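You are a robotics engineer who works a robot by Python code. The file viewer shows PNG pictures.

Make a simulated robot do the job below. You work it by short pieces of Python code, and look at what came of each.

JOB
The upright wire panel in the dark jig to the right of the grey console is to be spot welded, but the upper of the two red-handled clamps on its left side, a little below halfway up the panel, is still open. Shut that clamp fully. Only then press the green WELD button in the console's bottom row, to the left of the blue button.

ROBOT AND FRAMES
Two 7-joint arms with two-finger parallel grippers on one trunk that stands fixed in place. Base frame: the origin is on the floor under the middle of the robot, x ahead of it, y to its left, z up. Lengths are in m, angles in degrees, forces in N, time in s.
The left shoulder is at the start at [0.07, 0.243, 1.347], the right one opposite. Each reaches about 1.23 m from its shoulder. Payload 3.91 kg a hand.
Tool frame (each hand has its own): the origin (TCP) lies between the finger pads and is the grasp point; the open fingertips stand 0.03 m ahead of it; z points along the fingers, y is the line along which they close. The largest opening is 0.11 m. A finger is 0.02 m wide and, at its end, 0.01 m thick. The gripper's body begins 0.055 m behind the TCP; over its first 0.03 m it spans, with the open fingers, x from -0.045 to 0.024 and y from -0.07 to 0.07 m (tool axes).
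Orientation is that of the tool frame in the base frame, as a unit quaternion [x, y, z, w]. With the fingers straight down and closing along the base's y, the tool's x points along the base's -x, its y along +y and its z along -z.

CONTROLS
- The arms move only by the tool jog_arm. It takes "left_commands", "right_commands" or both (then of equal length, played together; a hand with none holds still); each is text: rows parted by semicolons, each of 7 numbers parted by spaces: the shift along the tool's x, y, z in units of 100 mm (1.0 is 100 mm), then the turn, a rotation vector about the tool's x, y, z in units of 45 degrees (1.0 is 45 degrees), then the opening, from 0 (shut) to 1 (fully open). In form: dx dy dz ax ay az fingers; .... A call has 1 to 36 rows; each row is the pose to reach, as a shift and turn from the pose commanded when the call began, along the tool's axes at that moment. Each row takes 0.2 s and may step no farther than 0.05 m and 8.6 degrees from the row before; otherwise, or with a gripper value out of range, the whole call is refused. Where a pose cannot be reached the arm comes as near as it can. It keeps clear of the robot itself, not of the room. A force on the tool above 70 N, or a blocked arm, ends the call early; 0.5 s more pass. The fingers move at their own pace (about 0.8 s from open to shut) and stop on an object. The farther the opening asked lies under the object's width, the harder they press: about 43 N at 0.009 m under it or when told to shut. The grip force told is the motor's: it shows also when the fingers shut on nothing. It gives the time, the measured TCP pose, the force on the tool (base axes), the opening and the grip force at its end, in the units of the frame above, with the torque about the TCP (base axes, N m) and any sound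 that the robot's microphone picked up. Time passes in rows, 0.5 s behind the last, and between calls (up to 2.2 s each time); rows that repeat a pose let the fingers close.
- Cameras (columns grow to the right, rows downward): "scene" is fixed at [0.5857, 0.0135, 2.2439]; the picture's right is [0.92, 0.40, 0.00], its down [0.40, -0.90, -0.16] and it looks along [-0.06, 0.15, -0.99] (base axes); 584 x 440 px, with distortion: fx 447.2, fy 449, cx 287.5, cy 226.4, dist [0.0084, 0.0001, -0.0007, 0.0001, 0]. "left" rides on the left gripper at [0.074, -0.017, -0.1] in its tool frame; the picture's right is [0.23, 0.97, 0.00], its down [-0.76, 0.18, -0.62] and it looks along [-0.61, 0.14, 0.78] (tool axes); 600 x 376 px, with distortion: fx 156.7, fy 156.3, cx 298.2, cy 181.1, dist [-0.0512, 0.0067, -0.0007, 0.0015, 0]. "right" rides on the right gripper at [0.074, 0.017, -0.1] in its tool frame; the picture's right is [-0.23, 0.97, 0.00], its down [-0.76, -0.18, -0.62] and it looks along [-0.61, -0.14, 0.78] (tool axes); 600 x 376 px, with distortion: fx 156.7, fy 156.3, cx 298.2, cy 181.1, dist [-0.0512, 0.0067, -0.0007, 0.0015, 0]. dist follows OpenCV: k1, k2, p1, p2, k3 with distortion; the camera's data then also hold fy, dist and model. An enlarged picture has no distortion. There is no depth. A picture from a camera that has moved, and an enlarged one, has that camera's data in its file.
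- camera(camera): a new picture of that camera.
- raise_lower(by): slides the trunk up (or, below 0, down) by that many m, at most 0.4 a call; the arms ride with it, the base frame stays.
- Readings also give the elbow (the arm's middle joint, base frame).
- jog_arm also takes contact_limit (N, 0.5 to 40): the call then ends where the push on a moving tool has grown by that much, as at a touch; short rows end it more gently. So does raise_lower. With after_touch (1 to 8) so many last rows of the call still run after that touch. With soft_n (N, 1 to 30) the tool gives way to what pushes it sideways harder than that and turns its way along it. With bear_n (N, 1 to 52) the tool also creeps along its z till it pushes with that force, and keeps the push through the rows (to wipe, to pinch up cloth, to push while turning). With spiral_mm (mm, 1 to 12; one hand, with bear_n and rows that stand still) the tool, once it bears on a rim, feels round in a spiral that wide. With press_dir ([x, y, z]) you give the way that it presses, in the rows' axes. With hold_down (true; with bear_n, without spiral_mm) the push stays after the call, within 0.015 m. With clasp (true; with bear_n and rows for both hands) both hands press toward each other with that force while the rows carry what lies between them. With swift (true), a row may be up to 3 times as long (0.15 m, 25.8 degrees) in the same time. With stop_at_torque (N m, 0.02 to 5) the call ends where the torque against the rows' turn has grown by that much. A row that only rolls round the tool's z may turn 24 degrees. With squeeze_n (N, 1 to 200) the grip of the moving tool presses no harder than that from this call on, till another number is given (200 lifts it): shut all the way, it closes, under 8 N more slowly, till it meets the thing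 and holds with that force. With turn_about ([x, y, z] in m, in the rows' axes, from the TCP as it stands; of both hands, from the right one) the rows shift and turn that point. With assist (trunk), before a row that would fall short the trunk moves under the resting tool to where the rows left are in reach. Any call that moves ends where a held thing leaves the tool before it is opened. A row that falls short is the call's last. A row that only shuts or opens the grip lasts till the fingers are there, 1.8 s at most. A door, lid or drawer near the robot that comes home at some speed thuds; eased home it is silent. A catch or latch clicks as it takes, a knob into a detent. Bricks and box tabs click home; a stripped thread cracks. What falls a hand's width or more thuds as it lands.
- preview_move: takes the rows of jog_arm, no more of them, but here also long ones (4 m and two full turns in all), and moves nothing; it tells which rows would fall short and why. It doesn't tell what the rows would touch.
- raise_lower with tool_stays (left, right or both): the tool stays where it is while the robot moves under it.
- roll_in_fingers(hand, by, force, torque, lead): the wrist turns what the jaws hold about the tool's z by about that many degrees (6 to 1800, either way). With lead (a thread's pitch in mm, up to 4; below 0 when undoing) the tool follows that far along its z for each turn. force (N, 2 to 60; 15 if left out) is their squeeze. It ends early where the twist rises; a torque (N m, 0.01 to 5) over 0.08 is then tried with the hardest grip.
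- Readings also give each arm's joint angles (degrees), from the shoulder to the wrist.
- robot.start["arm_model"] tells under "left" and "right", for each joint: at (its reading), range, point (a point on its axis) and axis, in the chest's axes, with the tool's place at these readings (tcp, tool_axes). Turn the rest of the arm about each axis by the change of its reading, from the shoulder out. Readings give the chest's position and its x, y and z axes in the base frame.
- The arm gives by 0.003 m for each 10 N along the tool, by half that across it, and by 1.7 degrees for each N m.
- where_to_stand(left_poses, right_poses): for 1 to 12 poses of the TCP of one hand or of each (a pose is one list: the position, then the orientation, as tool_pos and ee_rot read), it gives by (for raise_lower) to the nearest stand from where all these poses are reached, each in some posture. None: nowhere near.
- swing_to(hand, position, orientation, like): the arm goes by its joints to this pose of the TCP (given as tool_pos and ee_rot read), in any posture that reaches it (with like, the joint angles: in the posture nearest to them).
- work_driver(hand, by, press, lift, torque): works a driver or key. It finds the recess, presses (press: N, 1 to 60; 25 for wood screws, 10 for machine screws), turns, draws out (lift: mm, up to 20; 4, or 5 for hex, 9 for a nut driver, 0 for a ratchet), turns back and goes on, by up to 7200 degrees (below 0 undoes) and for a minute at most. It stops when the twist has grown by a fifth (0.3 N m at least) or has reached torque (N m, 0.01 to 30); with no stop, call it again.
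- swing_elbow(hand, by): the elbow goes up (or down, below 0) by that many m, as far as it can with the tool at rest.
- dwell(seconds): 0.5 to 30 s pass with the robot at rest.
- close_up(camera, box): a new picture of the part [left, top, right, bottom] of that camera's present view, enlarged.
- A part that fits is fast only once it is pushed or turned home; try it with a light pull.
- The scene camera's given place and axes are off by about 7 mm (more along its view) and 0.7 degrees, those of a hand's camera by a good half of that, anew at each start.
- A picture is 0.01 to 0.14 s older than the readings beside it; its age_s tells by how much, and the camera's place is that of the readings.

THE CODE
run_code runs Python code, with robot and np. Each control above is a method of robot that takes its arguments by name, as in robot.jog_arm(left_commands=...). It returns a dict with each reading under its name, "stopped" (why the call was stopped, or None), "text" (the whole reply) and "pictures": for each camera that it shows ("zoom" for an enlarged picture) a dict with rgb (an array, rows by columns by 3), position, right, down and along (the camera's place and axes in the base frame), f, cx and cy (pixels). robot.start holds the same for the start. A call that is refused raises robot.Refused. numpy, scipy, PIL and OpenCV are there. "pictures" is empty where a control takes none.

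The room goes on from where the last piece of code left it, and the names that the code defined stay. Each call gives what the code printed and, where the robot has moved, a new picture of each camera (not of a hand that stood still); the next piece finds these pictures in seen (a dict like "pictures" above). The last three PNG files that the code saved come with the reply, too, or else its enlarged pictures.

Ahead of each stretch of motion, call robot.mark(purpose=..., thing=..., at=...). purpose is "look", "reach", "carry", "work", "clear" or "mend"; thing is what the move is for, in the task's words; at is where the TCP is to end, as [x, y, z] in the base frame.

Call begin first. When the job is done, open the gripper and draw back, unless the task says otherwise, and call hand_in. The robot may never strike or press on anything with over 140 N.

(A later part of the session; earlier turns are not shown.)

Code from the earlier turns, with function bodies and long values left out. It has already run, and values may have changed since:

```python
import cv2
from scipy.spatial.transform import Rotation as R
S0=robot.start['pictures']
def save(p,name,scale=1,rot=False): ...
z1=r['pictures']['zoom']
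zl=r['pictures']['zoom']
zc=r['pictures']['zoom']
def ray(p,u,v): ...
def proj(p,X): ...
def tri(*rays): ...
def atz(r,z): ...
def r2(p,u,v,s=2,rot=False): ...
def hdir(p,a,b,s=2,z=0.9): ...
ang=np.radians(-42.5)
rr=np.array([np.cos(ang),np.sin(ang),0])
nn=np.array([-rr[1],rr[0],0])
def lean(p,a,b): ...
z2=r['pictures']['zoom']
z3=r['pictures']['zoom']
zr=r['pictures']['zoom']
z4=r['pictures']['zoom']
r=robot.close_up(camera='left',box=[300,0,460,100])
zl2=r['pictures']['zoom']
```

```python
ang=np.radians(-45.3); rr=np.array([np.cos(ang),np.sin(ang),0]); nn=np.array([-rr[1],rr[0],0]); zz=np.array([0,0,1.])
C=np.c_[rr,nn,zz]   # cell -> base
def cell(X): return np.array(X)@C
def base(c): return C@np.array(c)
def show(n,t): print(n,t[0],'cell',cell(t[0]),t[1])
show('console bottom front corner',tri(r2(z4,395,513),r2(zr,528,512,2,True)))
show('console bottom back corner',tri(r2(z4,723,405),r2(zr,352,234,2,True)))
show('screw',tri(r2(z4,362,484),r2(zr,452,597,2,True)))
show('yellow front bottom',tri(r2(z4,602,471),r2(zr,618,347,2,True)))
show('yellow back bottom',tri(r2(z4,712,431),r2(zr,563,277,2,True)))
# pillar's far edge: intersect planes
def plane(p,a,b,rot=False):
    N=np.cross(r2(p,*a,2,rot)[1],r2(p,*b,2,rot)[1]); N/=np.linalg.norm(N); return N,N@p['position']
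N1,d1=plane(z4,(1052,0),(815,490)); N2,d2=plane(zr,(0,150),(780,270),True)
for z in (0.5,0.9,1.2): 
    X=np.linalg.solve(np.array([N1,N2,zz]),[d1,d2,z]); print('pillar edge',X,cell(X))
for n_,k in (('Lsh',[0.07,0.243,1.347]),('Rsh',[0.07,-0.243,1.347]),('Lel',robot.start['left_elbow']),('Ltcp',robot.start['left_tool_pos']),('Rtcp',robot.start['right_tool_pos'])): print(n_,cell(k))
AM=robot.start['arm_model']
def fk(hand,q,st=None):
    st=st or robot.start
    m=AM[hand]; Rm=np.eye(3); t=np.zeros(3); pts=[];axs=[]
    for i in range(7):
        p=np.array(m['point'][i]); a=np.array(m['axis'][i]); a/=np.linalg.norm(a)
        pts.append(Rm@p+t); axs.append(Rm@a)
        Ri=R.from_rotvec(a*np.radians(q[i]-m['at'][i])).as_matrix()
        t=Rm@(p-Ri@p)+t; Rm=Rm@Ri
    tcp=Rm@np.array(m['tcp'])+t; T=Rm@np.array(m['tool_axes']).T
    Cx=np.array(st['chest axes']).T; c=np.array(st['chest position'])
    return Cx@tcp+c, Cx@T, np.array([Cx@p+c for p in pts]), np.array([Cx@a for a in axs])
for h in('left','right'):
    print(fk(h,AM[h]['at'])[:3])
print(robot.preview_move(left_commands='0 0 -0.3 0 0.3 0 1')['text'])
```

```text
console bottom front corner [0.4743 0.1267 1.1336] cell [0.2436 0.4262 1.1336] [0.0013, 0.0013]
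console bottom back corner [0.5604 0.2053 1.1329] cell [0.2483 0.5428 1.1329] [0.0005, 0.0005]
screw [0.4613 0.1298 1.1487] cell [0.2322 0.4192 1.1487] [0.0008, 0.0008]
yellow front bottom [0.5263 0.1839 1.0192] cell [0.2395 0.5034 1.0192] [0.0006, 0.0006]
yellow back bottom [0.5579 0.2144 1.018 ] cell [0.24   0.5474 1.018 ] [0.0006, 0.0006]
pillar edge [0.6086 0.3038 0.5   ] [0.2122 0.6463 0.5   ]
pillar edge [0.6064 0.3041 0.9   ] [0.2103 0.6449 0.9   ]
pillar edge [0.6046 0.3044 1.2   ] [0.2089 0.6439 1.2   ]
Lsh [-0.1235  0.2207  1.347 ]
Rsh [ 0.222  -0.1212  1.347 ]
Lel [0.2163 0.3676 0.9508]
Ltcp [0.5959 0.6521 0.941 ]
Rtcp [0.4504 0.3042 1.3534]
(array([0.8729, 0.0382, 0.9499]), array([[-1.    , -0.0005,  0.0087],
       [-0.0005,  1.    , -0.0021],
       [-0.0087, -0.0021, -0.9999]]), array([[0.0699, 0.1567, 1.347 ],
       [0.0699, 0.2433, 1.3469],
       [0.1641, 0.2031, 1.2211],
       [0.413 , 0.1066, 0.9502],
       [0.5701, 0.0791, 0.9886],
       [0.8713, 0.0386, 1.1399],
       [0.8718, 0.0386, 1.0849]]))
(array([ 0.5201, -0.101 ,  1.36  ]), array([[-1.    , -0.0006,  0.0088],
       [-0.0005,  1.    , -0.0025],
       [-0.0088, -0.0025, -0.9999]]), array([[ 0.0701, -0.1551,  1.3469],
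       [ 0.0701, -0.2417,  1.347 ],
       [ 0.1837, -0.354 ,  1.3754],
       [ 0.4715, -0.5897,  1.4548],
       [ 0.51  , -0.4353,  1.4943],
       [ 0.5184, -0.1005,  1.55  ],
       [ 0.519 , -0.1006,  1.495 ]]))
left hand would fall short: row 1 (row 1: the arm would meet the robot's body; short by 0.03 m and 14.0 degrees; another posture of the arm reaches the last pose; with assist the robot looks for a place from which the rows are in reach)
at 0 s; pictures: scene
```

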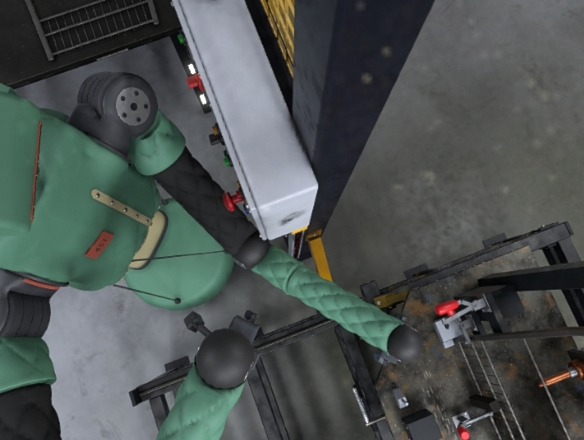

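```python
from scipy.spatial.transform import Slerp
from scipy.interpolate import PchipInterpolator
show('rail end',tri(r2(S0['scene'],265,790),r2(S0['right'],825,690,2,True)))
show('rail block',tri(r2(S0['scene'],722,570),r2(S0['left'],478,555,2,True)))
last=robot.start
def pose(h,st=None):
    st=st or last
    return np.array(st[h+'_tool_pos']),R.from_quat(st[h+'_ee_rot'])
def frame(z,x):
    z=np.array(z,float);z/=np.linalg.norm(z);x=np.array(x,float);x-=z*(x@z);x/=np.linalg.norm(x)
    return R.from_matrix(np.c_[x,np.cross(z,x),z])
def rows(p0,R0,poses):
    out=[]
    for p,Rk,g in poses:
        d=R0.inv().apply(p-p0)*10; a=np.degrees((R0.inv()*Rk).as_rotvec())/45
        out.append(' '.join('%.4f'%v for v in (*d,*a,g)))
    return '; '.join(out)
def ease(N,a=0.2):
    t=np.linspace(0,1,2001); v=np.minimum(1,np.minimum(t,1-t)/a+0.15); s=np.cumsum(v); s=(s-s[0])/(s[-1]-s[0])
    return np.interp(np.arange(1,N+1)/N,t,s)
def bez(P,s):
    P=[np.array(p,float) for p in P]
    while len(P)>1: P=[(1-s)*a+s*b for a,b in zip(P[:-1],P[1:])]
    return P[0]
def path(P,R0,R1,g0,g1,N,rs=lambda s:s):
    sl=Slerp([0,1],R.concatenate([R0,R1]))
    return [(bez(P,s),sl(float(np.clip(rs(s),0,1))),g0+(g1-g0)*s) for s in ease(N)]
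def steps(p0,R0,ps):
    a=[(p0,R0,0)]+ps
    return max(np.linalg.norm(b[0]-c[0]) for b,c in zip(a[:-1],a[1:])), max(np.degrees((b[1].inv()*c[1]).magnitude()) for b,c in zip(a[:-1],a[1:]))
def iksim(h,q,ps,st=None):
    st=st or last
    q=np.array(q,float); out=[]; rg=np.array(AM[h]['range'])
    for p,Rk,g in ps:
        for it in range(30):
            t,T,pts,ax=fk(h,q,st)
            e=np.r_[p-t,(Rk*R.from_matrix(T).inv()).as_rotvec()*0.3]
            J=np.array([np.r_[np.cross(a,t-pp),a*0.3] for a,pp in zip(ax,pts)]).T
            dq=J.T@np.linalg.solve(J@J.T+1e-4*np.eye(6),e)
            q=np.clip(q+np.degrees(dq),rg[:,0]-1,rg[:,1]+1)
            if np.linalg.norm(e)<1e-4: break
        out.append((q.copy(),cell(pts[3]),cell(pts[5]),np.linalg.norm(e)))
    return out
pL,RL=pose('left')
for tgt,pitch in (((0.38,0.30,0.80),30),((0.36,0.33,0.78),20),((0.42,0.33,0.82),45),((0.33,0.33,0.76),15)):
    Rt=R.from_rotvec(-nn*np.radians(pitch))*R.from_rotvec(zz*np.radians(-25))*RL
    ps=path([pL,base((0.56,0.42,0.92)),base(tgt)],RL,Rt,1,1,14)
    print(tgt,pitch,cell(Rt.apply([0,0,1])),steps(pL,RL,ps),robot.preview_move(left_commands=rows(pL,RL,ps))['text'])
    for o in iksim('left',last['left_joint angles'],ps)[1::4]: print('   ',o[0].round(0),o[1].round(3),o[2].round(3),round(o[3],4))
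```

```text
rail end [ 0.2405 -0.4936  0.634 ] cell [ 0.52   -0.1763  0.634 ] [0.0149, 0.0149]
rail block [0.8241 0.1705 0.6414] cell [0.4585 0.7057 0.6414] [0.0214, 0.0214]
(0.38, 0.3, 0.8) 30 [ 0.4994  0.0019 -0.8664] (np.float64(0.038424183455215956), np.float64(3.2451008426452477)) left hand would fall short: row 2, 3, 4, 5, 6, 7, 8 (row 2: the arm would meet the robot's body; short by 0.028 m and 2.0 degrees; another posture of the arm reaches the last pose; with assist the robot looks for a place from which the rows are in reach)
    [  33.  -16.   -6.   82.  -10. -115.    7.] [0.206 0.342 0.934] [0.581 0.612 1.127] 0.0
    [  17.  -18.  -14.  101.   -9. -110.    3.] [0.126 0.229 0.866] [0.5   0.473 1.092] 0.0
    [ -2. -14. -21. 115.  -5. -98.  -1.] [-0.007  0.133  0.825] [0.388 0.362 1.029] 0.0
    [-16.  -7. -25. 123.  -0. -84.  -6.] [-0.143  0.082  0.823] [0.285 0.3   0.965] 0.0
(0.36, 0.33, 0.78) 20 [ 0.3414  0.0019 -0.9399] (np.float64(0.03965582590291556), np.float64(2.6647606948175473)) left hand would fall short: row 1, 2, 3, 4, 5, 6, 7, 8, 9, 10, 11, 12, 13, 14 (row 1: the arm would meet the robot's body; short by 0.013 m and 1.0 degrees; another posture of the arm reaches the last pose; with assist the robot looks for a place from which the rows are in reach)
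    [  34.  -16.   -6.   81.  -10. -115.    7.] [0.207 0.344 0.935] [0.583 0.612 1.127] 0.0
    [  18.  -17.  -14.   99.   -9. -113.    3.] [0.131 0.24  0.869] [0.51  0.479 1.091] 0.0
    [   1.  -13.  -20.  113.   -7. -104.   -1.] [0.002 0.154 0.824] [0.4   0.381 1.026] 0.0
    [-13.  -6. -23. 121.  -2. -93.  -6.] [-0.131  0.108  0.817] [0.295 0.33  0.959] 0.0
(0.42, 0.33, 0.82) 45 [ 0.7066  0.0019 -0.7076] (np.float64(0.03612649620344057), np.float64(4.271595736293478)) every row is in reach
    [  33.  -16.   -6.   82.   -9. -114.    7.] [0.204 0.34  0.932] [0.577 0.611 1.126] 0.0
    [  15.  -18.  -13.  102.   -7. -104.    3.] [0.12  0.221 0.863] [0.487 0.475 1.09 ] 0.0
    [ -2. -15. -19. 116.   0. -87.  -3.] [-0.009  0.127  0.826] [0.378 0.377 1.023] 0.0
    [-15.  -8. -21. 121.  10. -70. -11.] [-0.132  0.087  0.822] [0.286 0.33  0.955] 0.0
(0.33, 0.33, 0.76) 15 [ 0.2581  0.0019 -0.9661] (np.float64(0.044313968001172425), np.float64(2.4290898807078367)) left hand would fall short: row 1, 2, 3, 4, 5, 6, 7, 8, 9, 10, 11, 12, 13, 14 (row 1: the arm would meet the robot's body; short by 0.013 m and 1.0 degrees; another posture of the arm reaches the last pose; with assist the robot looks for a place from which the rows are in reach)
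    [  34.  -16.   -6.   81.  -10. -115.    7.] [0.207 0.344 0.936] [0.585 0.613 1.126] 0.0
    [  18.  -17.  -14.   99.  -10. -114.    3.] [0.13  0.243 0.869] [0.512 0.48  1.088] 0.0
    [   0.  -12.  -21.  113.   -8. -107.   -1.] [-0.007  0.157  0.822] [0.396 0.381 1.018] 0.0
    [-14.  -5. -22. 120.  -3. -95.  -6.] [-0.15   0.109  0.817] [0.281 0.33  0.944] 0.0
at 0 s; pictures: scene
```

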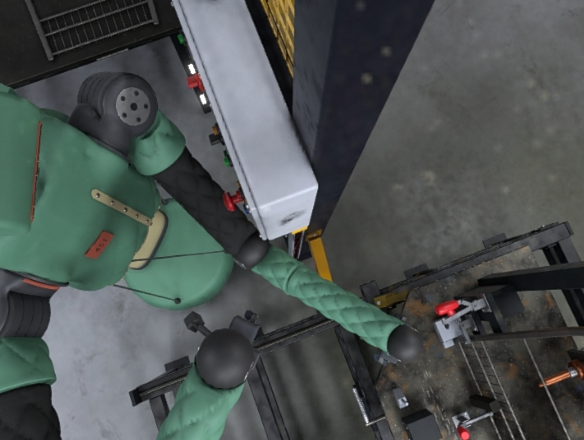

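```python
def atn(r,n):
    o,d=r; return cell(o+d*(n-o@nn)/(d@nn))
for uv in ((1200,85),(1200,190),(1000,280),(900,400)): print(uv,atn(r2(S0['left'],*uv,2,True),0.525))
lean_=np.radians(17); uu=np.array([0,np.sin(lean_),np.cos(lean_)]); ww=np.array([0,np.cos(lean_),-np.sin(lean_)])  # cell coords: panel up, into panel
def hand_R(yaw,sx,uu=uu,ww=ww):
    y=np.radians(yaw); z=np.cos(y)*ww+np.sin(y)*np.array([1,0,0]); x=sx*(np.cos(y)*np.array([1,0,0])-np.sin(y)*ww)
    return frame(base(z),base(x))
pR,RR=pose('right')
for sx in (1,-1):
    Rt=hand_R(0,sx)
    ps=path([pR,base((0.56,0.50,1.27)),base((0.575,0.58,1.055)),base((0.575,0.70,1.02))],RR,Rt,1,0.55,24)
    print(sx,steps(pR,RR,ps))
    ps2=[(base((0.575,0.82,0.985)),Rt,0.5),(base((0.54,0.86,0.975)),hand_R(20,sx),0.5),(base((0.52,0.91,0.96)),hand_R(45,sx),0.5)]
    print(robot.preview_move(right_commands=rows(pR,RR,ps+ps2))['text'])
    oo=iksim('right',last['right_joint angles'],ps+ps2)
    for o in oo[3:24:4]+oo[24:]: print('   ',o[0].round(0),o[1].round(3),o[2].round(3),round(o[3],4))
```

```text
(1200, 85) [-0.583   0.525   1.0954]
(1200, 190) [1.9531 0.525  0.8429]
(1000, 280) [-1.311   0.525   1.6567]
(900, 400) [ 4.4234  0.525  -1.6461]
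1 (np.float64(0.032048076689227746), np.float64(7.010220710406504))
right hand would fall short: row 13, 14, 15, 16, 17, 18, 19, 20, 21, 22, 23, 24, 25, 26, 27 (row 13: the arm would meet the other arm; short by 0.023 m and 6.0 degrees; the last pose is in reach with the trunk moved by -0.05 m; with assist the robot looks for a place from which the rows are in reach)
    [ 101.   41.  -82.  125.  -84.   99. -108.] [ 0.751 -0.047  1.434] [0.455 0.349 1.508] 0.0
    [  97.   37.  -89.  121. -110.   91. -131.] [ 0.749 -0.009  1.403] [0.46  0.4   1.418] 0.0
    [  93.   35.  -98.  117. -134.   75. -149.] [0.747 0.012 1.364] [0.474 0.428 1.307] 0.0
    [  88.   33. -105.  111. -157.   56. -161.] [0.741 0.03  1.321] [0.502 0.451 1.196] 0.0
    [  78.   31. -100.  100. -165.   35. -173.] [0.728 0.04  1.238] [0.543 0.487 1.108] 0.0776
    [  74.   29.  -98.   92. -165.   22. -173.] [0.715 0.057 1.21 ] [0.569 0.517 1.077] 0.16
    [  72.   15.  -96.   71. -165.   14. -173.] [0.652 0.164 1.182] [0.571 0.638 1.042] 0.1629
    [  95.   -7. -142.   68. -165.   41. -135.] [0.54  0.318 1.358] [0.471 0.687 1.026] 0.0904
    [  88.  -21. -148.   48. -149.   55. -151.] [0.417 0.383 1.301] [0.386 0.782 0.999] 0.0001
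-1 (np.float64(0.032048076689227746), np.float64(4.101888202254512))
right hand would fall short: row 14, 15, 16, 17, 18, 19, 20, 21, 22, 23, 24, 25, 26, 27 (row 14: the arm would meet the other arm; short by 0.013 m and 2.0 degrees; another posture of the arm reaches the last pose; with assist the robot looks for a place from which the rows are in reach)
    [ 99.  44. -80. 124. -78.  92. -95.] [ 0.757 -0.075  1.415] [0.493 0.34  1.509] 0.0
    [ 90.  43. -81. 117. -91.  76. -93.] [ 0.76  -0.062  1.352] [0.548 0.385 1.424] 0.0
    [  81.   41.  -81.  112. -104.   58.  -88.] [ 0.755 -0.049  1.282] [0.579 0.418 1.32 ] 0.0
    [  71.   38.  -80.  105. -120.   42.  -79.] [ 0.736 -0.029  1.206] [0.59  0.45  1.212] 0.0
    [  59.   31.  -73.   97. -140.   30.  -66.] [0.694 0.001 1.11 ] [0.584 0.489 1.117] 0.0
    [  52.   26.  -66.   92. -152.   25.  -61.] [0.651 0.024 1.049] [0.575 0.518 1.076] 0.0
    [  58.   14.  -71.   71. -148.   17.  -64.] [0.609 0.14  1.072] [0.575 0.638 1.041] 0.0
    [  37.  -10.  -33.   69. -165.   33.  -75.] [0.388 0.202 0.945] [0.474 0.687 1.035] 0.1262
    [  82.  -14. -128.   48. -165.   59.   18.] [0.463 0.356 1.251] [0.386 0.781 0.999] 0.0001
at 0 s; pictures: scene
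```

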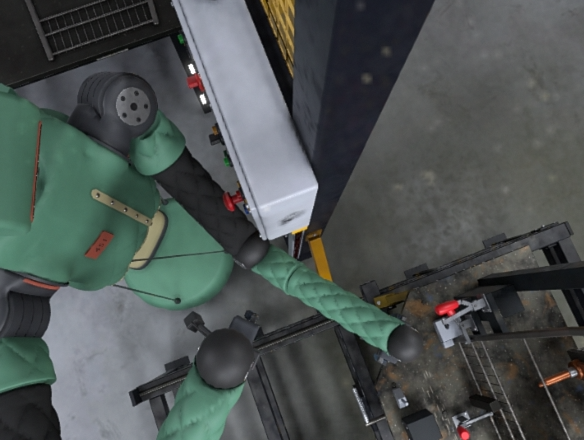

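```python
from scipy.optimize import least_squares
def ik(h,p,Rk,q0,w=0.002,st=None):
    rg=np.array(AM[h]['range'])
    def f(q):
        t,T,_,_=fk(h,q,st or last)
        return np.r_[p-t,(Rk*R.from_matrix(T).inv()).as_rotvec()*0.3,w*np.radians(q-np.array(q0))]
    s=least_squares(f,np.clip(q0,rg[:,0]+1,rg[:,1]-1),bounds=(rg[:,0],rg[:,1]))
    return s.x,np.linalg.norm(s.fun[:6])
q0=np.array(last['right_joint angles'])
Rpre=hand_R(-5,1); ppre=base((0.58,0.68,1.025))
for like in ([50,28,-66,92,28,-25,-60],[65,35,-85,95,25,-30,-70]):
    qt,e=ik('right',ppre,Rpre,like); print(qt.round(0),e)
    for s in np.linspace(0,1,9):
        t,T,pts,_=fk('right',q0+(qt-q0)*s)
        print('  tip',cell(t+0.03*T[:,2]).round(3),'z',cell(T[:,2]).round(2),'x',cell(T[:,0]).round(2),'el',cell(pts[3]).round(2),'wr',cell(pts[5]).round(2))
    ps2=[(base((0.575,0.82,0.985)),hand_R(-5,1),0.5),(base((0.54,0.86,0.975)),hand_R(20,1),0.5),(base((0.52,0.91,0.96)),hand_R(45,1),0.5)]
    for o in iksim('right',qt,ps2): print('   ',o[0].round(0),o[1].round(3),o[2].round(3),round(o[3],4))
```

```text
[ 57.  30. -72.  93.  37. -20. -63.] 1.2162956854899725e-05
  tip [0.438 0.299 1.33 ] z [ 0.01  0.   -1.  ] x [-0.7  -0.71 -0.01] el [ 0.75 -0.08  1.45] wr [0.44 0.3  1.55]
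  tip [0.374 0.338 1.318] z [-0.42 -0.01 -0.91] x [-0.7  -0.63  0.33] el [ 0.76 -0.06  1.41] wr [0.47 0.34 1.52]
  tip [0.329 0.386 1.335] z [-0.76  0.04 -0.65] x [-0.58 -0.48  0.65] el [ 0.76 -0.04  1.37] wr [0.5  0.38 1.48]
  tip [0.317 0.45  1.362] z [-0.94  0.17 -0.3 ] x [-0.34 -0.28  0.9 ] el [ 0.75 -0.02  1.33] wr [0.52 0.41 1.43]
  tip [0.345 0.527 1.375] z [-0.92  0.39  0.02] x [-0.01 -0.06  1.  ] el [ 0.75 -0.01  1.28] wr [0.55 0.44 1.37]
  tip [0.404 0.606 1.353] z [-0.75  0.63  0.21] x [0.36 0.13 0.92] el [0.74 0.   1.23] wr [0.57 0.47 1.31]
  tip [0.477 0.672 1.282] z [-0.48  0.85  0.21] x [0.69 0.23 0.68] el [0.72 0.01 1.18] wr [0.58 0.48 1.24]
  tip [0.542 0.709 1.165] z [-0.23  0.97  0.02] x [0.92 0.21 0.34] el [0.7  0.01 1.14] wr [0.59 0.5  1.16]
  tip [0.577 0.709 1.016] z [-0.09  0.95 -0.29] x [ 1.    0.08 -0.03] el [0.68 0.01 1.09] wr [0.6  0.5  1.08]
    [ 64.  15. -81.  69.  45. -10. -67.] [0.635 0.147 1.12 ] [0.592 0.639 1.04 ] 0.0001
    [ 37. -11. -31.  67.  -8. -31. -77.] [0.376 0.206 0.942] [0.475 0.689 1.027] 0.0
    [ 40. -24. -24.  48. -66. -39. -35.] [0.295 0.288 0.998] [0.393 0.779 0.996] 0.0104
[ 59.  30. -75.  93.  35. -18. -58.] 4.509033104549426e-06
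  tip [0.438 0.299 1.33 ] z [ 0.01  0.   -1.  ] x [-0.7  -0.71 -0.01] el [ 0.75 -0.08  1.45] wr [0.44 0.3  1.55]
  tip [0.376 0.338 1.317] z [-0.41 -0.01 -0.91] x [-0.71 -0.62  0.33] el [ 0.76 -0.06  1.42] wr [0.47 0.34 1.52]
  tip [0.332 0.386 1.33 ] z [-0.75  0.04 -0.66] x [-0.6  -0.46  0.65] el [ 0.76 -0.04  1.38] wr [0.5  0.38 1.48]
  tip [0.32  0.45  1.354] z [-0.93  0.17 -0.33] x [-0.37 -0.25  0.9 ] el [ 0.75 -0.02  1.33] wr [0.52 0.41 1.43]
  tip [0.345 0.526 1.365] z [-0.92  0.38 -0.02] x [-0.03 -0.02  1.  ] el [ 0.75 -0.01  1.29] wr [0.55 0.44 1.37]
  tip [0.401 0.604 1.343] z [-0.76  0.63  0.17] x [0.35 0.17 0.92] el [ 0.74 -0.    1.24] wr [0.57 0.47 1.31]
  tip [0.472 0.67  1.274] z [-0.51  0.84  0.18] x [0.68 0.27 0.68] el [0.73 0.01 1.2 ] wr [0.58 0.48 1.24]
  tip [0.537 0.708 1.161] z [-0.25  0.97  0.  ] x [0.91 0.24 0.33] el [0.71 0.01 1.15] wr [0.59 0.5  1.16]
  tip [0.577 0.709 1.016] z [-0.09  0.95 -0.29] x [ 1.    0.08 -0.03] el [0.69 0.01 1.1 ] wr [0.6  0.5  1.08]
    [ 65.  15. -84.  69.  42.  -9. -61.] [0.639 0.149 1.13 ] [0.592 0.639 1.04 ] 0.0
    [ 38.  -8. -35.  67.  -8. -32. -72.] [0.397 0.201 0.947] [0.475 0.689 1.027] 0.0
    [ 41. -24. -25.  48. -66. -39. -35.] [0.296 0.288 0.998] [0.391 0.78  0.997] 0.0074
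at 0 s; pictures: none, as the robot has not moved
```

```python
def sm(x): x=np.clip(x,0,1); return x*x*(3-2*x)
Rpre=hand_R(5,1); ppre=base((0.565,0.69,1.022))
RLt=R.from_rotvec(-nn*np.radians(48))*R.from_rotvec(zz*np.radians(-25))*RL
NL=16;N=28
psL=path([pL,base((0.57,0.43,0.925)),base((0.42,0.34,0.82))],RL,RLt,1,1,NL); psL+= [psL[-1]]*(N-NL)
qt,e=ik('right',ppre,Rpre,[58,30,-75,93,-5,-22,-20],w=0.01); qt,e=ik('right',ppre,Rpre,qt); print(qt.round(0),e)
def rightpath(qt,N,a=0.55):
    out=[];Q=[]
    t0,T0,_,_=fk('right',q0); off0=pR-t0
    for s in ease(N):
        w=np.full(7,s); w[:4]=0.35*s+0.65*s*s
        w[5]=1-(1-s)**1.5; w[4]=sm((s-0.25)/0.75)
        q=q0+(qt-q0)*w
        q[6]=(q0[4]+q0[6])+s*((qt[4]+qt[6])-(q0[4]+q0[6]))-q[4]
        t,T,pts,_=fk('right',q); out.append((t+off0*(1-s),R.from_matrix(T),1-0.45*s));Q.append(q)
    return out,Q
psR,Q=rightpath(qt,N)
print(steps(pR,RR,psR))
for (p,Rk,g),q in list(zip(psR,Q))[1::2]: print(cell(p).round(3),cell(Rk.apply([0,0,1])).round(2),q.round(0))
ps2=[(base((0.575,0.82,0.985)),hand_R(5,1),0.5),(base((0.555,0.84,0.98)),hand_R(15,1),0.5),(base((0.535,0.865,0.975)),hand_R(25,1),0.5),(base((0.52,0.91,0.96)),hand_R(35,1),0.5)]
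print(robot.preview_move(left_commands=rows(pL,RL,psL+[psL[-1]]*4),right_commands=rows(pR,RR,psR+ps2))['text'])
oo=iksim('right',q0,psR+ps2)
for o in oo[3:N:4]+oo[N:]: print('   ',o[0].round(0),o[1].round(3),o[2].round(3),round(o[3],4))
```

```text
[ 64.  29. -84.  95.   4. -29. -24.] 5.6346997863066133e-08
(np.float64(0.05130107949215728), np.float64(10.098774288262087))
[0.439 0.319 1.352] [-0.06  0.06 -1.  ] [104.  44. -79. 129. -69.  94. -88.]
[0.417 0.35  1.352] [-0.2   0.19 -0.96] [103.  43. -79. 128. -69.  84. -80.]
[0.391 0.394 1.36 ] [-0.38  0.34 -0.86] [101.  43. -79. 127. -69.  69. -68.]
[0.374 0.437 1.374] [-0.52  0.48 -0.7 ] [ 99.  42. -79. 125. -69.  55. -56.]
[0.364 0.474 1.391] [-0.63  0.58 -0.51] [ 96.  41. -80. 123. -66.  41. -47.]
[0.363 0.507 1.406] [-0.7   0.65 -0.3 ] [ 94.  40. -80. 121. -60.  29. -42.]
[0.377 0.542 1.414] [-0.7   0.71 -0.09] [ 90.  39. -80. 118. -50.  17. -40.]
[0.408 0.581 1.406] [-0.6   0.8   0.07] [ 87.  37. -81. 115. -38.   6. -40.]
[0.45  0.62  1.372] [-0.44  0.89  0.14] [ 83.  36. -81. 111. -26.  -4. -41.]
[0.495 0.655 1.311] [-0.26  0.96  0.1 ] [ 79.  34. -82. 108. -15. -13. -40.]
[0.532 0.679 1.226] [-0.1   1.   -0.02] [ 74.  33. -82. 104.  -5. -20. -38.]
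[0.556 0.69  1.128] [ 0.02  0.99 -0.16] [ 69.  31. -83. 100.   2. -25. -33.]
[0.564 0.691 1.056] [ 0.07  0.96 -0.25] [ 65.  30. -83.  96.   4. -28. -28.]
[0.565 0.69  1.022] [ 0.09  0.95 -0.29] [ 64.  29. -84.  95.   4. -29. -24.]
right hand would fall short: row 22, 23, 24, 25, 26, 27, 28, 29, 30, 31, 32 (row 22: joint 5 at its end (1 is at the shoulder); short by 0.008 m and 53.0 degrees; the last pose is in reach with the trunk moved by -0.05 m; with assist the robot looks for a place from which the rows are in reach)
    [ 99.  43. -76. 127. -71.  86. -80.] [ 0.755 -0.07   1.424] [0.455 0.315 1.535] 0.0
    [ 92.  41. -72. 124. -72.  60. -56.] [ 0.757 -0.045  1.374] [0.473 0.345 1.508] 0.0
    [ 83.  38. -68. 120. -69.  37. -37.] [ 0.752 -0.017  1.307] [0.497 0.385 1.463] 0.0
    [ 78.  36. -71. 114. -67.  12. -15.] [ 0.744 -0.001  1.265] [0.522 0.429 1.392] 0.0001
    [  93.   34. -100.  107.  -47.  -20.    2.] [0.744 0.02  1.368] [0.544 0.472 1.292] 0.0001
    [  89.   29. -110.   99.  -21.  -29.    9.] [0.73  0.066 1.329] [0.553 0.502 1.159] 0.0
    [  83.   27. -110.   95.  -14.  -30.   15.] [0.719 0.082 1.275] [0.548 0.509 1.077] 0.0
    [  79.   13. -108.   72.  -16.  -21.   17.] [0.653 0.187 1.233] [0.558 0.639 1.04 ] 0.0
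    [  80.    8. -112.   71.   -9.  -34.   15.] [0.625 0.226 1.243] [0.506 0.665 1.034] 0.0
    [  80.    2. -113.   66.   -3.  -45.   13.] [0.585 0.266 1.238] [0.455 0.7   1.025] 0.0
    [  77.   -7. -113.   53.    1.  -52.   11.] [0.512 0.317 1.213] [0.411 0.761 1.006] 0.0
at 0 s; pictures: scene
```

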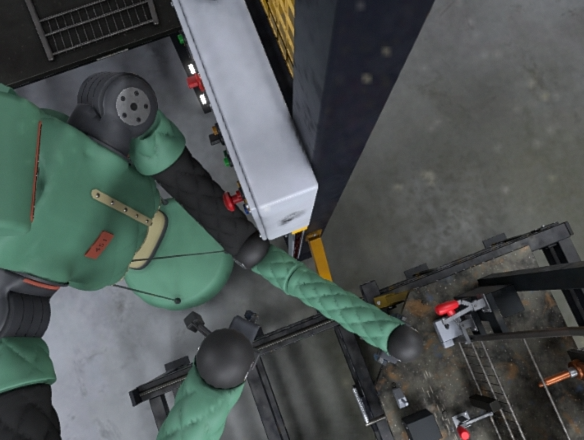

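```python
for like in ([83,27,-110,95,-14,-30,15],[74,28,-97,95,-5,-29,-5]):
    qt,e=ik('right',ppre,Rpre,like); print(qt.round(0),e)
    for s in np.linspace(0,1,7):
        t,T,pts,_=fk('right',q0+(qt-q0)*s)
        print('  tip',cell(t+0.03*T[:,2]).round(3),'z',cell(T[:,2]).round(2),'el',cell(pts[3]).round(2),'wr',cell(pts[5]).round(2))
def campose(h,p,Rk):
    c=S0[h]; p0,R0=pose(h,robot.start); D=Rk*R0.inv()
    d=dict(c); d['position']=p+D.apply(c['position']-p0)
    for k in('right','down','along'): d[k]=D.apply(c[k])
    return d
for az,el,xt,tg in ((25,-20,(-0.3,-0.3,-1),(0.45,0.35,0.86)),(30,-15,(0,-0.1,-1),(0.45,0.36,0.87)),(20,-25,(-0.3,-0.5,-1),(0.45,0.35,0.85))):
    a_,e_=np.radians([az,el]); RLt=frame(base((np.cos(a_)*np.cos(e_),np.sin(a_)*np.cos(e_),np.sin(e_))),base(xt))
    psL=path([pL,base((0.60,0.46,0.925)),base(tg)],RL,RLt,1,1,16)
    print(az,el,steps(pL,RL,psL),robot.preview_move(left_commands=rows(pL,RL,psL))['text'])
    print(proj(campose('left',base(tg),RLt),[base((0.574,0.80,0.98)),base((0.60,0.91,0.96)),base((0.50,0.9,0.96))]).round(0).tolist())
    for o in iksim('left',last['left_joint angles'],psL)[1::2]:
        el_,wr=o[1],o[2]; tt=np.linspace(0,1,50)[:,None]; L=el_+(wr-el_)*tt
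        print('   ',o[0].round(0),el_.round(3),wr.round(3),'post dist',np.hypot(L[:,0]-0.24,L[:,1]-0.503).min().round(3))
```

```text
[  83.   27. -110.   95.  -14.  -30.   15.] 3.110549994608003e-07
  tip [0.438 0.299 1.33 ] z [ 0.01  0.   -1.  ] el [ 0.75 -0.08  1.45] wr [0.44 0.3  1.55]
  tip [0.376 0.373 1.293] z [-0.41  0.07 -0.91] el [ 0.75 -0.05  1.43] wr [0.47 0.36 1.49]
  tip [0.339 0.458 1.273] z [-0.69  0.22 -0.69] el [ 0.75 -0.02  1.4 ] wr [0.49 0.41 1.42]
  tip [0.343 0.553 1.249] z [-0.78  0.46 -0.44] el [0.75 0.01 1.37] wr [0.51 0.45 1.35]
  tip [0.39  0.642 1.2  ] z [-0.64  0.72 -0.27] el [0.74 0.04 1.34] wr [0.53 0.48 1.26]
  tip [0.471 0.704 1.118] z [-0.32  0.92 -0.23] el [0.73 0.06 1.31] wr [0.54 0.5  1.17]
  tip [0.568 0.719 1.013] z [ 0.09  0.95 -0.29] el [0.72 0.08 1.28] wr [0.55 0.51 1.08]
[ 73.  29. -97.  95.  -5. -29.  -5.] 3.5046611038985264e-07
  tip [0.438 0.299 1.33 ] z [ 0.01  0.   -1.  ] el [ 0.75 -0.08  1.45] wr [0.44 0.3  1.55]
  tip [0.372 0.369 1.3  ] z [-0.44  0.06 -0.89] el [ 0.75 -0.05  1.42] wr [0.47 0.36 1.5 ]
  tip [0.334 0.453 1.294] z [-0.75  0.22 -0.62] el [ 0.75 -0.02  1.38] wr [0.5  0.41 1.43]
  tip [0.341 0.549 1.282] z [-0.83  0.46 -0.32] el [0.75 0.   1.34] wr [0.52 0.45 1.35]
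  tip [0.395 0.642 1.238] z [-0.66  0.74 -0.13] el [0.74 0.02 1.29] wr [0.54 0.48 1.27]
  tip [0.478 0.707 1.146] z [-0.32  0.94 -0.13] el [0.73 0.04 1.25] wr [0.55 0.5  1.17]
  tip [0.568 0.719 1.013] z [ 0.09  0.95 -0.29] el [0.71 0.05 1.2 ] wr [0.55 0.51 1.08]
25 -20 (np.float64(0.026895522914765654), np.float64(5.189266512617197)) every row is in reach
[[375.0, 211.0], [385.0, 203.0], [410.0, 218.0]]
    [  34.  -15.   -6.   81.  -10. -112.    8.] [0.207 0.347 0.937] [0.583 0.618 1.128] post dist 0.107
    [  27.  -17.   -9.   91.  -11. -105.    8.] [0.176 0.296 0.902] [0.55  0.551 1.116] post dist 0.135
    [ 19. -17. -13.  99. -11. -96.   8.] [0.133 0.246 0.871] [0.51  0.487 1.096] post dist 0.159
    [ 10. -16. -18. 106. -12. -86.   9.] [0.079 0.201 0.845] [0.466 0.428 1.068] post dist 0.179
    [  2. -13. -22. 112. -12. -73.   9.] [0.014 0.163 0.826] [0.417 0.375 1.034] post dist 0.196
    [ -6. -10. -25. 116. -13. -59.  10.] [-0.059  0.131  0.816] [0.366 0.329 0.993] post dist 0.211
    [-13.  -6. -28. 119. -15. -44.  11.] [-0.133  0.107  0.817] [0.314 0.291 0.948] post dist 0.225
    [-16.  -4. -28. 119. -16. -36.  12.] [-0.168  0.095  0.821] [0.288 0.275 0.925] post dist 0.234
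30 -15 (np.float64(0.02617906721624642), np.float64(5.525119176618416)) every row is in reach
[[370.0, 192.0], [381.0, 183.0], [405.0, 197.0]]
    [  34.  -15.   -6.   81.  -10. -112.    8.] [0.207 0.347 0.936] [0.582 0.617 1.128] post dist 0.107
    [  26.  -16.  -10.   91.  -11. -104.    9.] [0.174 0.296 0.9  ] [0.549 0.547 1.116] post dist 0.135
    [ 18. -16. -14. 100. -13. -95.   9.] [0.129 0.247 0.868] [0.509 0.48  1.095] post dist 0.16
    [ 10. -15. -19. 107. -14. -83.  11.] [0.072 0.204 0.842] [0.464 0.42  1.066] post dist 0.181
    [  2. -12. -23. 112. -16. -70.  12.] [0.006 0.168 0.823] [0.416 0.366 1.03 ] post dist 0.2
    [ -6.  -9. -27. 116. -19. -55.  15.] [-0.067  0.137  0.814] [0.366 0.32  0.988] post dist 0.217
    [-13.  -6. -28. 118. -24. -40.  18.] [-0.136  0.108  0.817] [0.316 0.283 0.942] post dist 0.232
    [-17.  -5. -28. 118. -27. -31.  20.] [-0.167  0.089  0.823] [0.291 0.268 0.919] post dist 0.24
20 -25 (np.float64(0.027292463359650132), np.float64(4.775678490116059)) every row is in reach
[[359.0, 237.0], [369.0, 230.0], [392.0, 248.0]]
    [  34.  -15.   -5.   81.  -10. -112.    8.] [0.209 0.347 0.938] [0.583 0.62  1.128] post dist 0.108
    [  27.  -17.   -8.   90.  -10. -106.    9.] [0.181 0.294 0.905] [0.55  0.558 1.117] post dist 0.135
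    [ 19. -18. -11.  98. -10. -98.   9.] [0.143 0.241 0.875] [0.511 0.498 1.097] post dist 0.159
    [ 11. -18. -15. 106.  -9. -88.   9.] [0.093 0.191 0.851] [0.467 0.442 1.071] post dist 0.177
    [  2. -16. -18. 112.  -8. -77.   9.] [0.033 0.146 0.833] [0.418 0.392 1.037] post dist 0.19
    [ -6. -14. -21. 116.  -7. -64.   8.] [-0.038  0.108  0.824] [0.367 0.346 0.997] post dist 0.199
    [-14. -10. -24. 119.  -5. -49.   8.] [-0.113  0.082  0.823] [0.314 0.308 0.953] post dist 0.209
    [-17.  -7. -25. 119.  -4. -42.   8.] [-0.151  0.074  0.826] [0.288 0.291 0.93 ] post dist 0.217
at 0 s; pictures: scene
```

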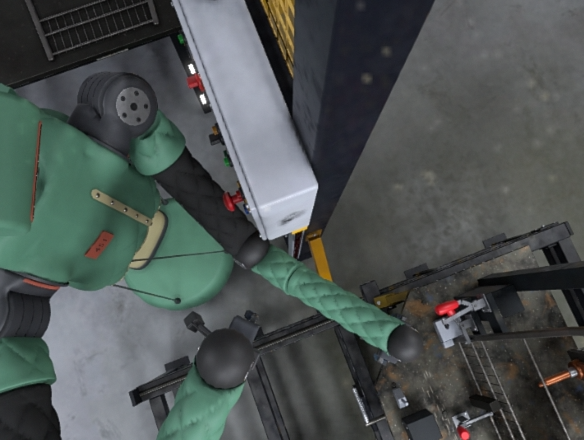

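```python
a_,e_=np.radians([27,-15]); tg=(0.45,0.35,0.87)
RLt=frame(base((np.cos(a_)*np.cos(e_),np.sin(a_)*np.cos(e_),np.sin(e_))),base((0,-0.1,-1)))
psL=path([pL,base((0.60,0.46,0.925)),base(tg)],RL,RLt,1,0.1,13)
print(steps(pL,RL,psL)); pv=robot.preview_move(left_commands=rows(pL,RL,psL))['text']; print(pv)
if 'every row is in reach' in pv:
    robot.mark(purpose='clear',thing='left hand out of the jig, to free the way to the upper clamp',at=base(tg).tolist())
    last=robot.jog_arm(left_commands=rows(pL,RL,psL)); print(last['text']); print(cell(last['left_elbow']))
```

```text
(np.float64(0.032723413436713755), np.float64(6.834369951461854))
every row is in reach
t: 3.9
left_tool_pos: [0.5621, -0.0733, 0.8713]
left_ee_rot: [0.093, 0.788, -0.125, 0.596]
left_wrist_force: [-0.1, -0.3, 0.5]
left_wrist_torque: [0.0, 0.05, 0.0]
left_width: 0.0109
left_gripper_force: 0.2
left_joint angles: [-12.6, 4.7, -35.4, 120.1, -30.8, -35.5, 31.9]
left_elbow: [-0.0166, 0.2659, 0.8125]
right_tool_pos: [0.5325, -0.1064, 1.3534]
right_ee_rot: [0.0, 1.0, 0.001, 0.0]
right_wrist_force: [0.3, 0.6, -0.6]
right_wrist_torque: [-0.02, -0.01, -0.01]
right_width: 0.1101
right_gripper_force: 0.0
right_joint angles: [103.7, 43.9, -78.7, 129.1, -69.3, 99.5, -92.2]
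right_elbow: [0.472, -0.5914, 1.451]
left joints allow a turn about the tool's z of: [310.0, -20.0]
trunk travel left (down, up): [-0.792, 0.148]
chest position: [0.008, -0.0037, 1.3455]
chest axes: [[1.0, 0.0, -0.0058], [0.0, 1.0, 0.0021], [0.0058, -0.0021, 1.0]]
[-0.2007  0.1752  0.8125]
at 4 s; pictures: scene, left
```

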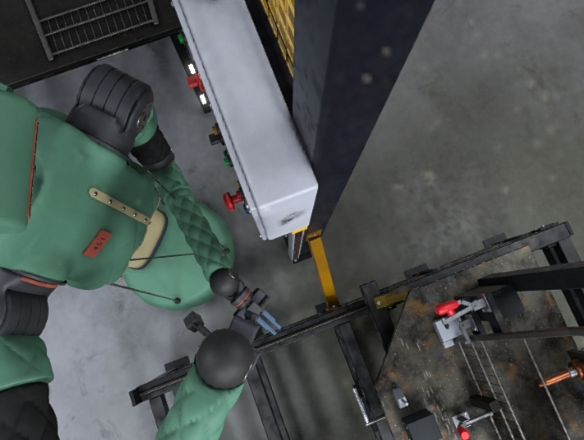

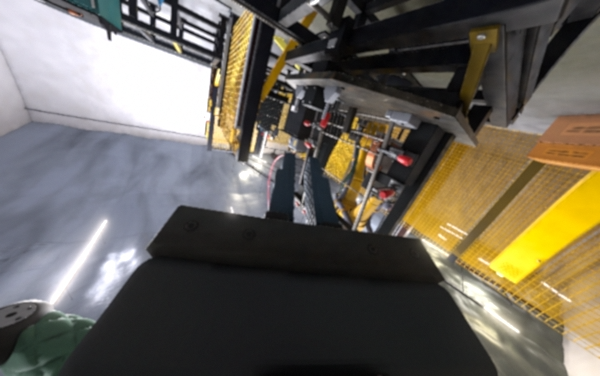

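```python
S1=dict(seen)
save(S1['left'],'a.png',2,True)
r=robot.close_up(camera='left',box=[340,135,440,215]); zl3=r['pictures']['zoom']; save(zl3,'b.png',2,True)
print({a:(b if a!='rgb' else b.shape) for a,b in zl3.items()})
r=robot.close_up(camera='scene',box=[205,260,305,345]); z5=r['pictures']['zoom']; save(z5,'c.png',2)
```

```text
{'position': array([ 0.4458, -0.0588,  0.8281]), 'right': array([ 0.2248,  0.9261, -0.3032]), 'down': array([-0.3084,  0.3627,  0.8794]), 'along': array([ 0.9243, -0.1042,  0.3671]), 'f': 705.8, 'cx': -126.9, 'cy': 216.4, 'age_s': 0.02, 'rgb': (377, 600, 3)}
at 4 s; pictures: a.png, b.png, c.png
```

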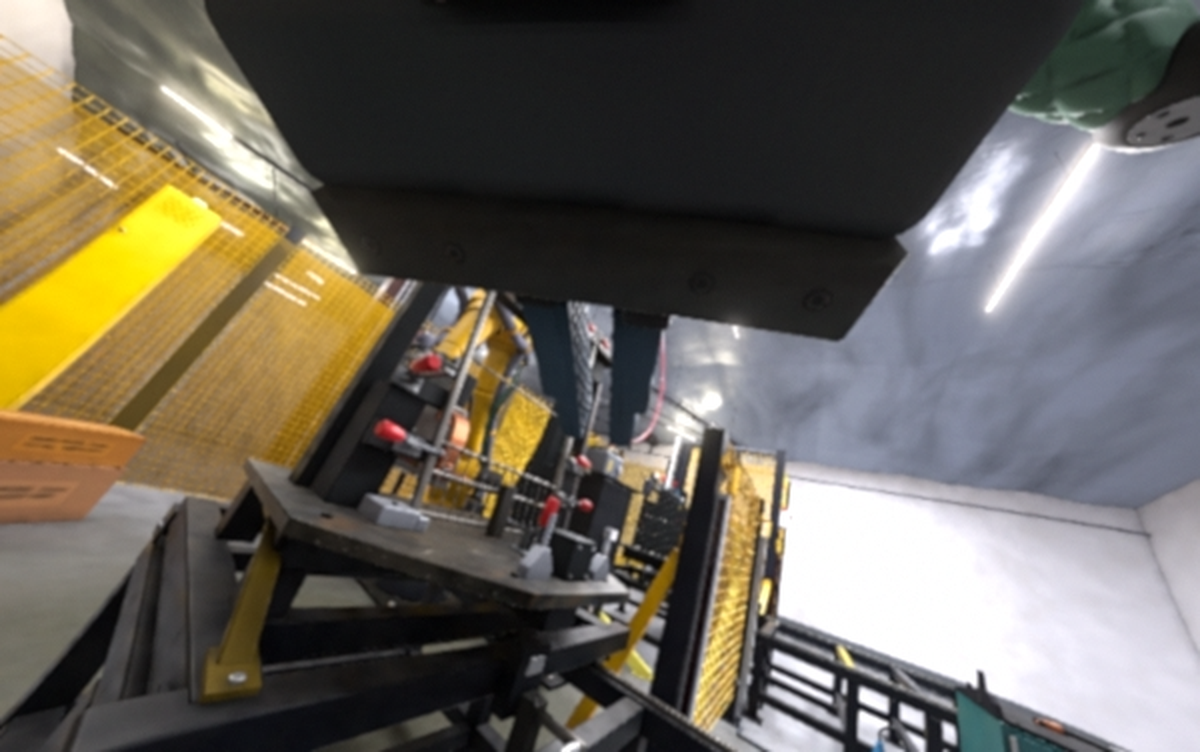

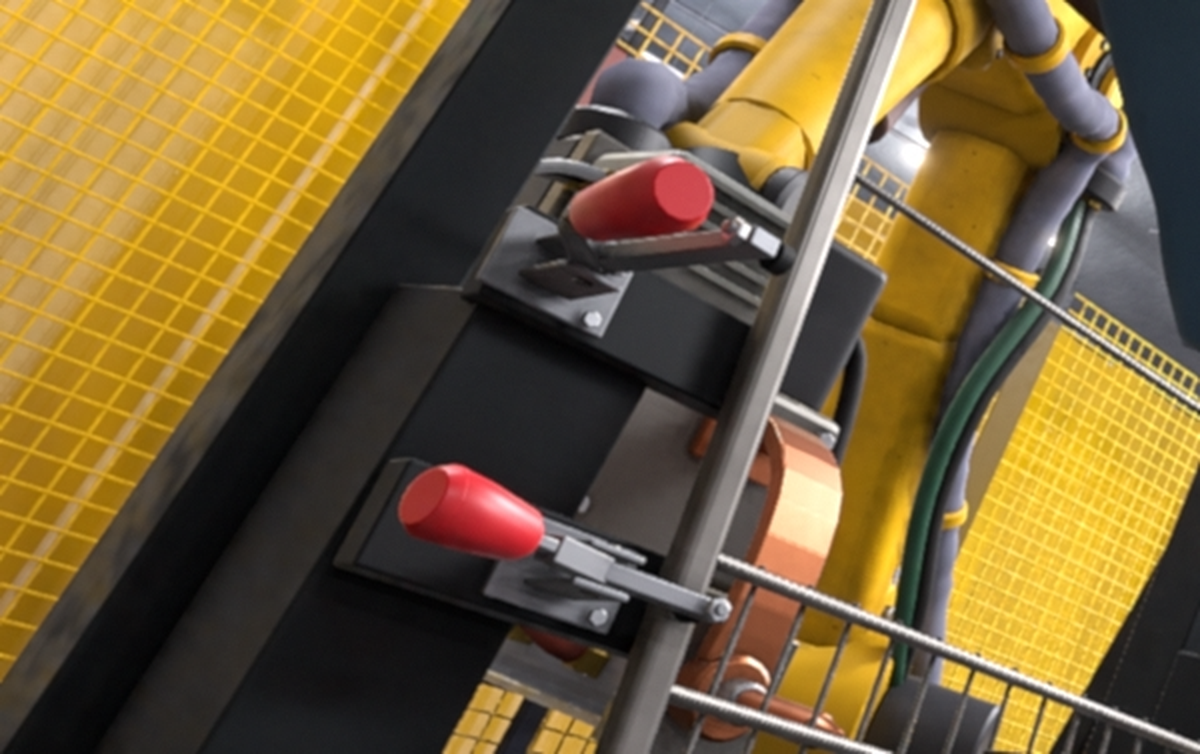

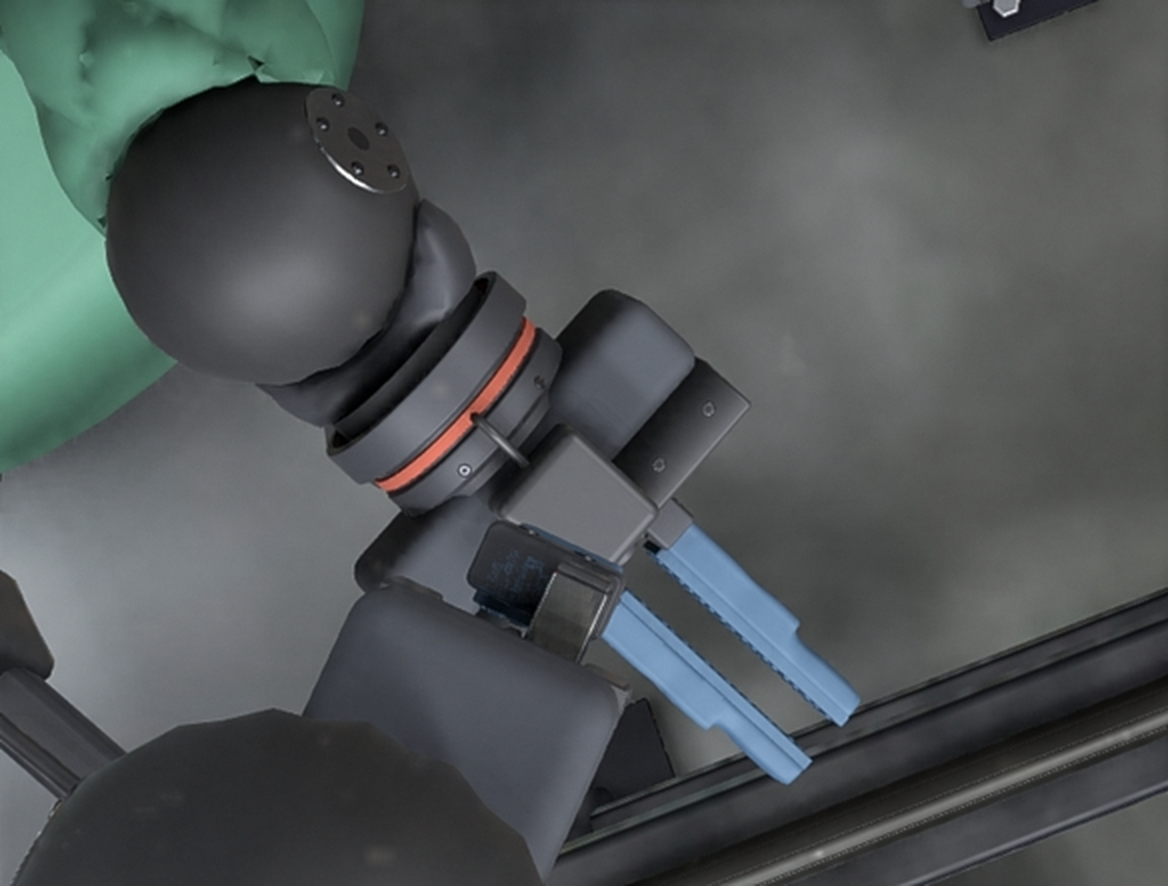

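```python
p,Rk=pose('left'); tip=p+Rk.apply([-0.008,0,0.03])
print('left tip in scene zoom: predicted',proj(z5,tip)*2+0.5,'seen (826,743)', cell(atz(r2(z5,826,743),tip[2])-tip))
F={}
for n_,a,b in (('handle tip',(213,495),(685,193)),('arm tip',(300,680),(765,245)),('nut top',(303,606),(733,226)),('rubber',(372,740),(781,258)),('plate top left',(960,218),(516,207)),('plate bot left',(846,236),(476,277)),('plate bot right',(967,516),(602,335)),('bolt bot right',(946,481),(594,319)),('L bolt bot right',(741,786),(598,617)),('L plate bot right',(763,821),(607,631)),('handle root',(545,372),(592,218))):
    t=tri(r2(z2,*a),r2(zl3,*b,2,True)); F[n_]=cell(t[0]); print(n_,cell(t[0]),t[1])
t=tri(r2(z1,474,712),r2(zl3,716,608,2,True)); print('L nut',cell(t[0]),t[1])
t=tri(r2(z1,285,320),r2(zl3,424,494,2,True)); print('L handle tip',cell(t[0]),t[1])
t=tri(r2(zl,360,225,2,True),r2(zl3,424,494,2,True)); print('L handle tip (left,left)',cell(t[0]),t[1])
Na,_=plane(z1,(400,712),(1168,668)); Nb,_=plane(zl3,(655,754),(915,0),True); u_=np.cross(Na,Nb); u_/=np.linalg.norm(u_)*np.sign(u_[2]); print('upright dir',cell(u_),np.degrees(np.arctan2(cell(u_)[1],u_[2])))
Na,_=plane(z2,(846,236),(960,218)); Nb,_=plane(zl3,(476,277),(516,207),True); u_=np.cross(Na,Nb); u_/=np.linalg.norm(u_)*np.sign(u_[2]); print('plate dir',cell(u_),np.degrees(np.arctan2(cell(u_)[1],u_[2])))
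r=robot.close_up(camera='left',box=[370,175,410,210]); zl4=r['pictures']['zoom']; save(zl4,'b.png',2,True)
```

```text
left tip in scene zoom: predicted [[809.3539 738.4487]] seen (826,743) [0.0029 0.0039 0.    ]
handle tip [0.5736 0.8064 0.9741] [0.0062, 0.0062]
arm tip [0.6085 0.8077 0.9732] [0.0054, 0.0054]
nut top [0.5969 0.813  0.9745] [0.0056, 0.0056]
rubber [0.6212 0.8153 0.9743] [0.0063, 0.0063]
plate top left [0.5758 0.9485 0.97  ] [0.0079, 0.0079]
plate bot left [0.5759 0.9423 0.9357] [0.0083, 0.0083]
plate bot right [0.6291 0.9411 0.9373] [0.0074, 0.0074]
bolt bot right [0.6216 0.9385 0.9414] [0.0072, 0.0072]
L bolt bot right [0.6796 0.9227 0.8273] [0.0072, 0.0072]
L plate bot right [0.6878 0.9255 0.8231] [0.0074, 0.0074]
handle root [0.5755 0.872  0.9644] [0.0071, 0.0071]
L nut [0.7083 0.8899 0.8465] [0.0075, 0.0075]
L handle tip [0.5794 0.8829 0.8478] [0.0064, 0.0064]
L handle tip (left,left) [0.5776 0.8908 0.8471] [0.0023, 0.0023]
upright dir [-0.0425  0.2189  0.9748] 12.656680657648515
plate dir [-0.0642 -0.0524  0.9966] -3.0099763563610593
at 4 s; pictures: b.png
```

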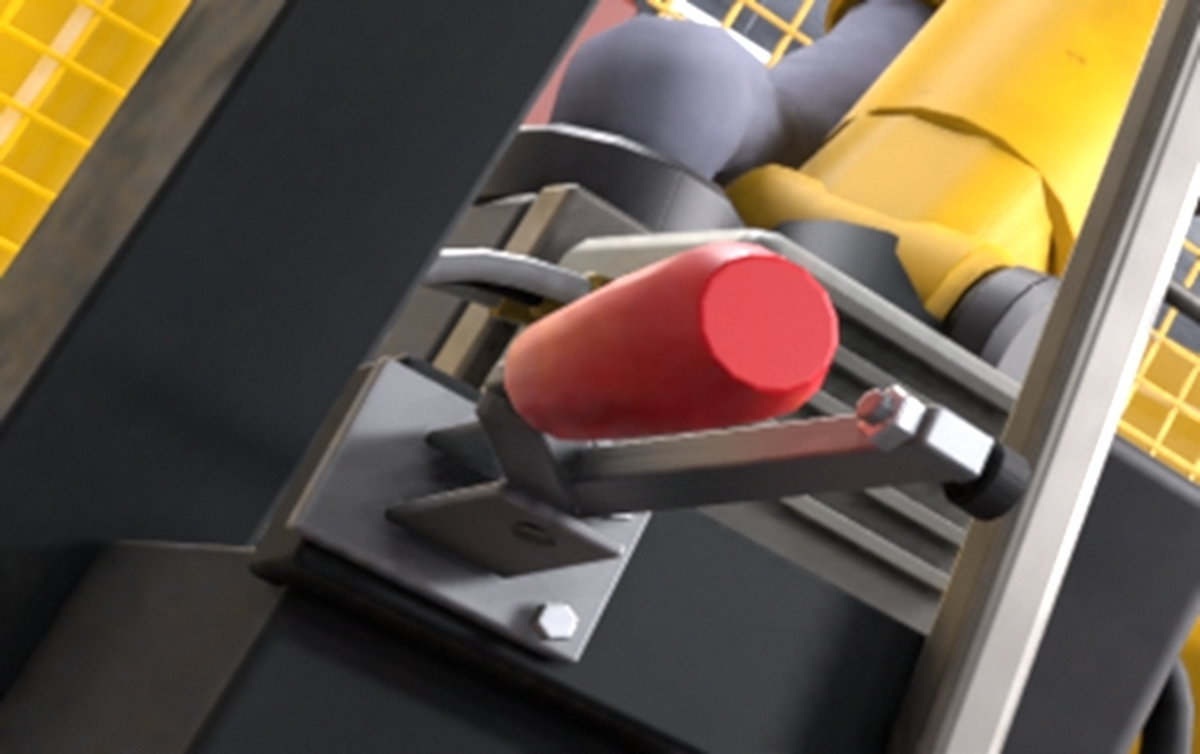

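```python
lean_=np.radians(9); uu=np.array([0,np.sin(lean_),np.cos(lean_)]); ww=np.array([0,np.cos(lean_),-np.sin(lean_)])
def hR(yaw): return hand_R(yaw,1,uu,ww)
grasp=np.array([0.574,0.827,0.971]); ppre=base(grasp-0.10*ww); Rpre=hR(0)
q0=np.array(last['right_joint angles'])
qt,e=ik('right',ppre,Rpre,[80,25,-108,92,-14,-28,12]); print(qt.round(0),e)
for s in np.linspace(0,1,7):
    t,T,pts,_=fk('right',q0+(qt-q0)*s)
    print('  tip',cell(t+0.03*T[:,2]).round(3),'z',cell(T[:,2]).round(2),'el',cell(pts[3]).round(2),'wr',cell(pts[5]).round(2))
piv=np.array([0.605,0.912,0.9575])
def arc(a,g=grasp,piv=piv): return piv+R.from_rotvec(-uu*np.radians(a)).apply(g-piv)
ps2=[(base(arc(a)),hR(a*k),0) for a,k in ((0,0),(20,.6),(40,.6),(60,.6),(80,.55),(90,.5))]
for o,p_ in zip(iksim('right',qt,ps2),ps2): print('   ',cell(p_[0]).round(3),o[0].round(0),o[1].round(3),o[2].round(3),round(o[3],4))
```

```text
[ 66.  25. -92.  84. -33. -17.  17.] 2.679038250288767e-05
  tip [0.441 0.302 1.328] z [ 0.  0. -1.] el [ 0.75 -0.08  1.45] wr [0.44 0.3  1.55]
  tip [0.397 0.391 1.292] z [-0.39  0.1  -0.92] el [ 0.75 -0.04  1.41] wr [0.48 0.37 1.49]
  tip [0.375 0.487 1.267] z [-0.66  0.27 -0.7 ] el [ 0.75 -0.01  1.36] wr [0.52 0.43 1.42]
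  tip [0.385 0.586 1.236] z [-0.75  0.49 -0.45] el [0.74 0.02 1.31] wr [0.55 0.48 1.33]
  tip [0.429 0.676 1.181] z [-0.64  0.73 -0.24] el [0.73 0.04 1.26] wr [0.57 0.51 1.23]
  tip [0.498 0.739 1.095] z [-0.37  0.92 -0.14] el [0.71 0.06 1.2 ] wr [0.58 0.54 1.13]
  tip [0.576 0.761 0.979] z [-0.    0.99 -0.16] el [0.69 0.07 1.14] wr [0.58 0.54 1.01]
    [0.574 0.827 0.971] [ 64.  14. -86.  67. -38. -10.  18.] [0.623 0.155 1.118] [0.574 0.639 1.001] 0.0
    [0.546 0.843 0.969] [ 70.  10. -98.  68. -28. -30.  19.] [0.612 0.197 1.158] [0.507 0.659 0.998] 0.0
    [0.526 0.867 0.965] [  70.    3. -100.   64.  -21.  -44.   14.] [0.573 0.239 1.158] [0.449 0.695 0.992] 0.0
    [0.515 0.896 0.96 ] [ 69.  -4. -99.  54. -18. -54.  12.] [0.514 0.284 1.148] [0.403 0.744 0.984] 0.0
    [0.515 0.927 0.955] [ 67. -13. -99.  40. -17. -56.  12.] [0.444 0.325 1.144] [0.383 0.792 0.977] 0.0
    [0.519 0.943 0.953] [ 67. -17. -99.  32. -17. -53.  13.] [0.412 0.34  1.145] [0.384 0.81  0.974] 0.0001
at 4 s; pictures: none, as the robot has not moved
```

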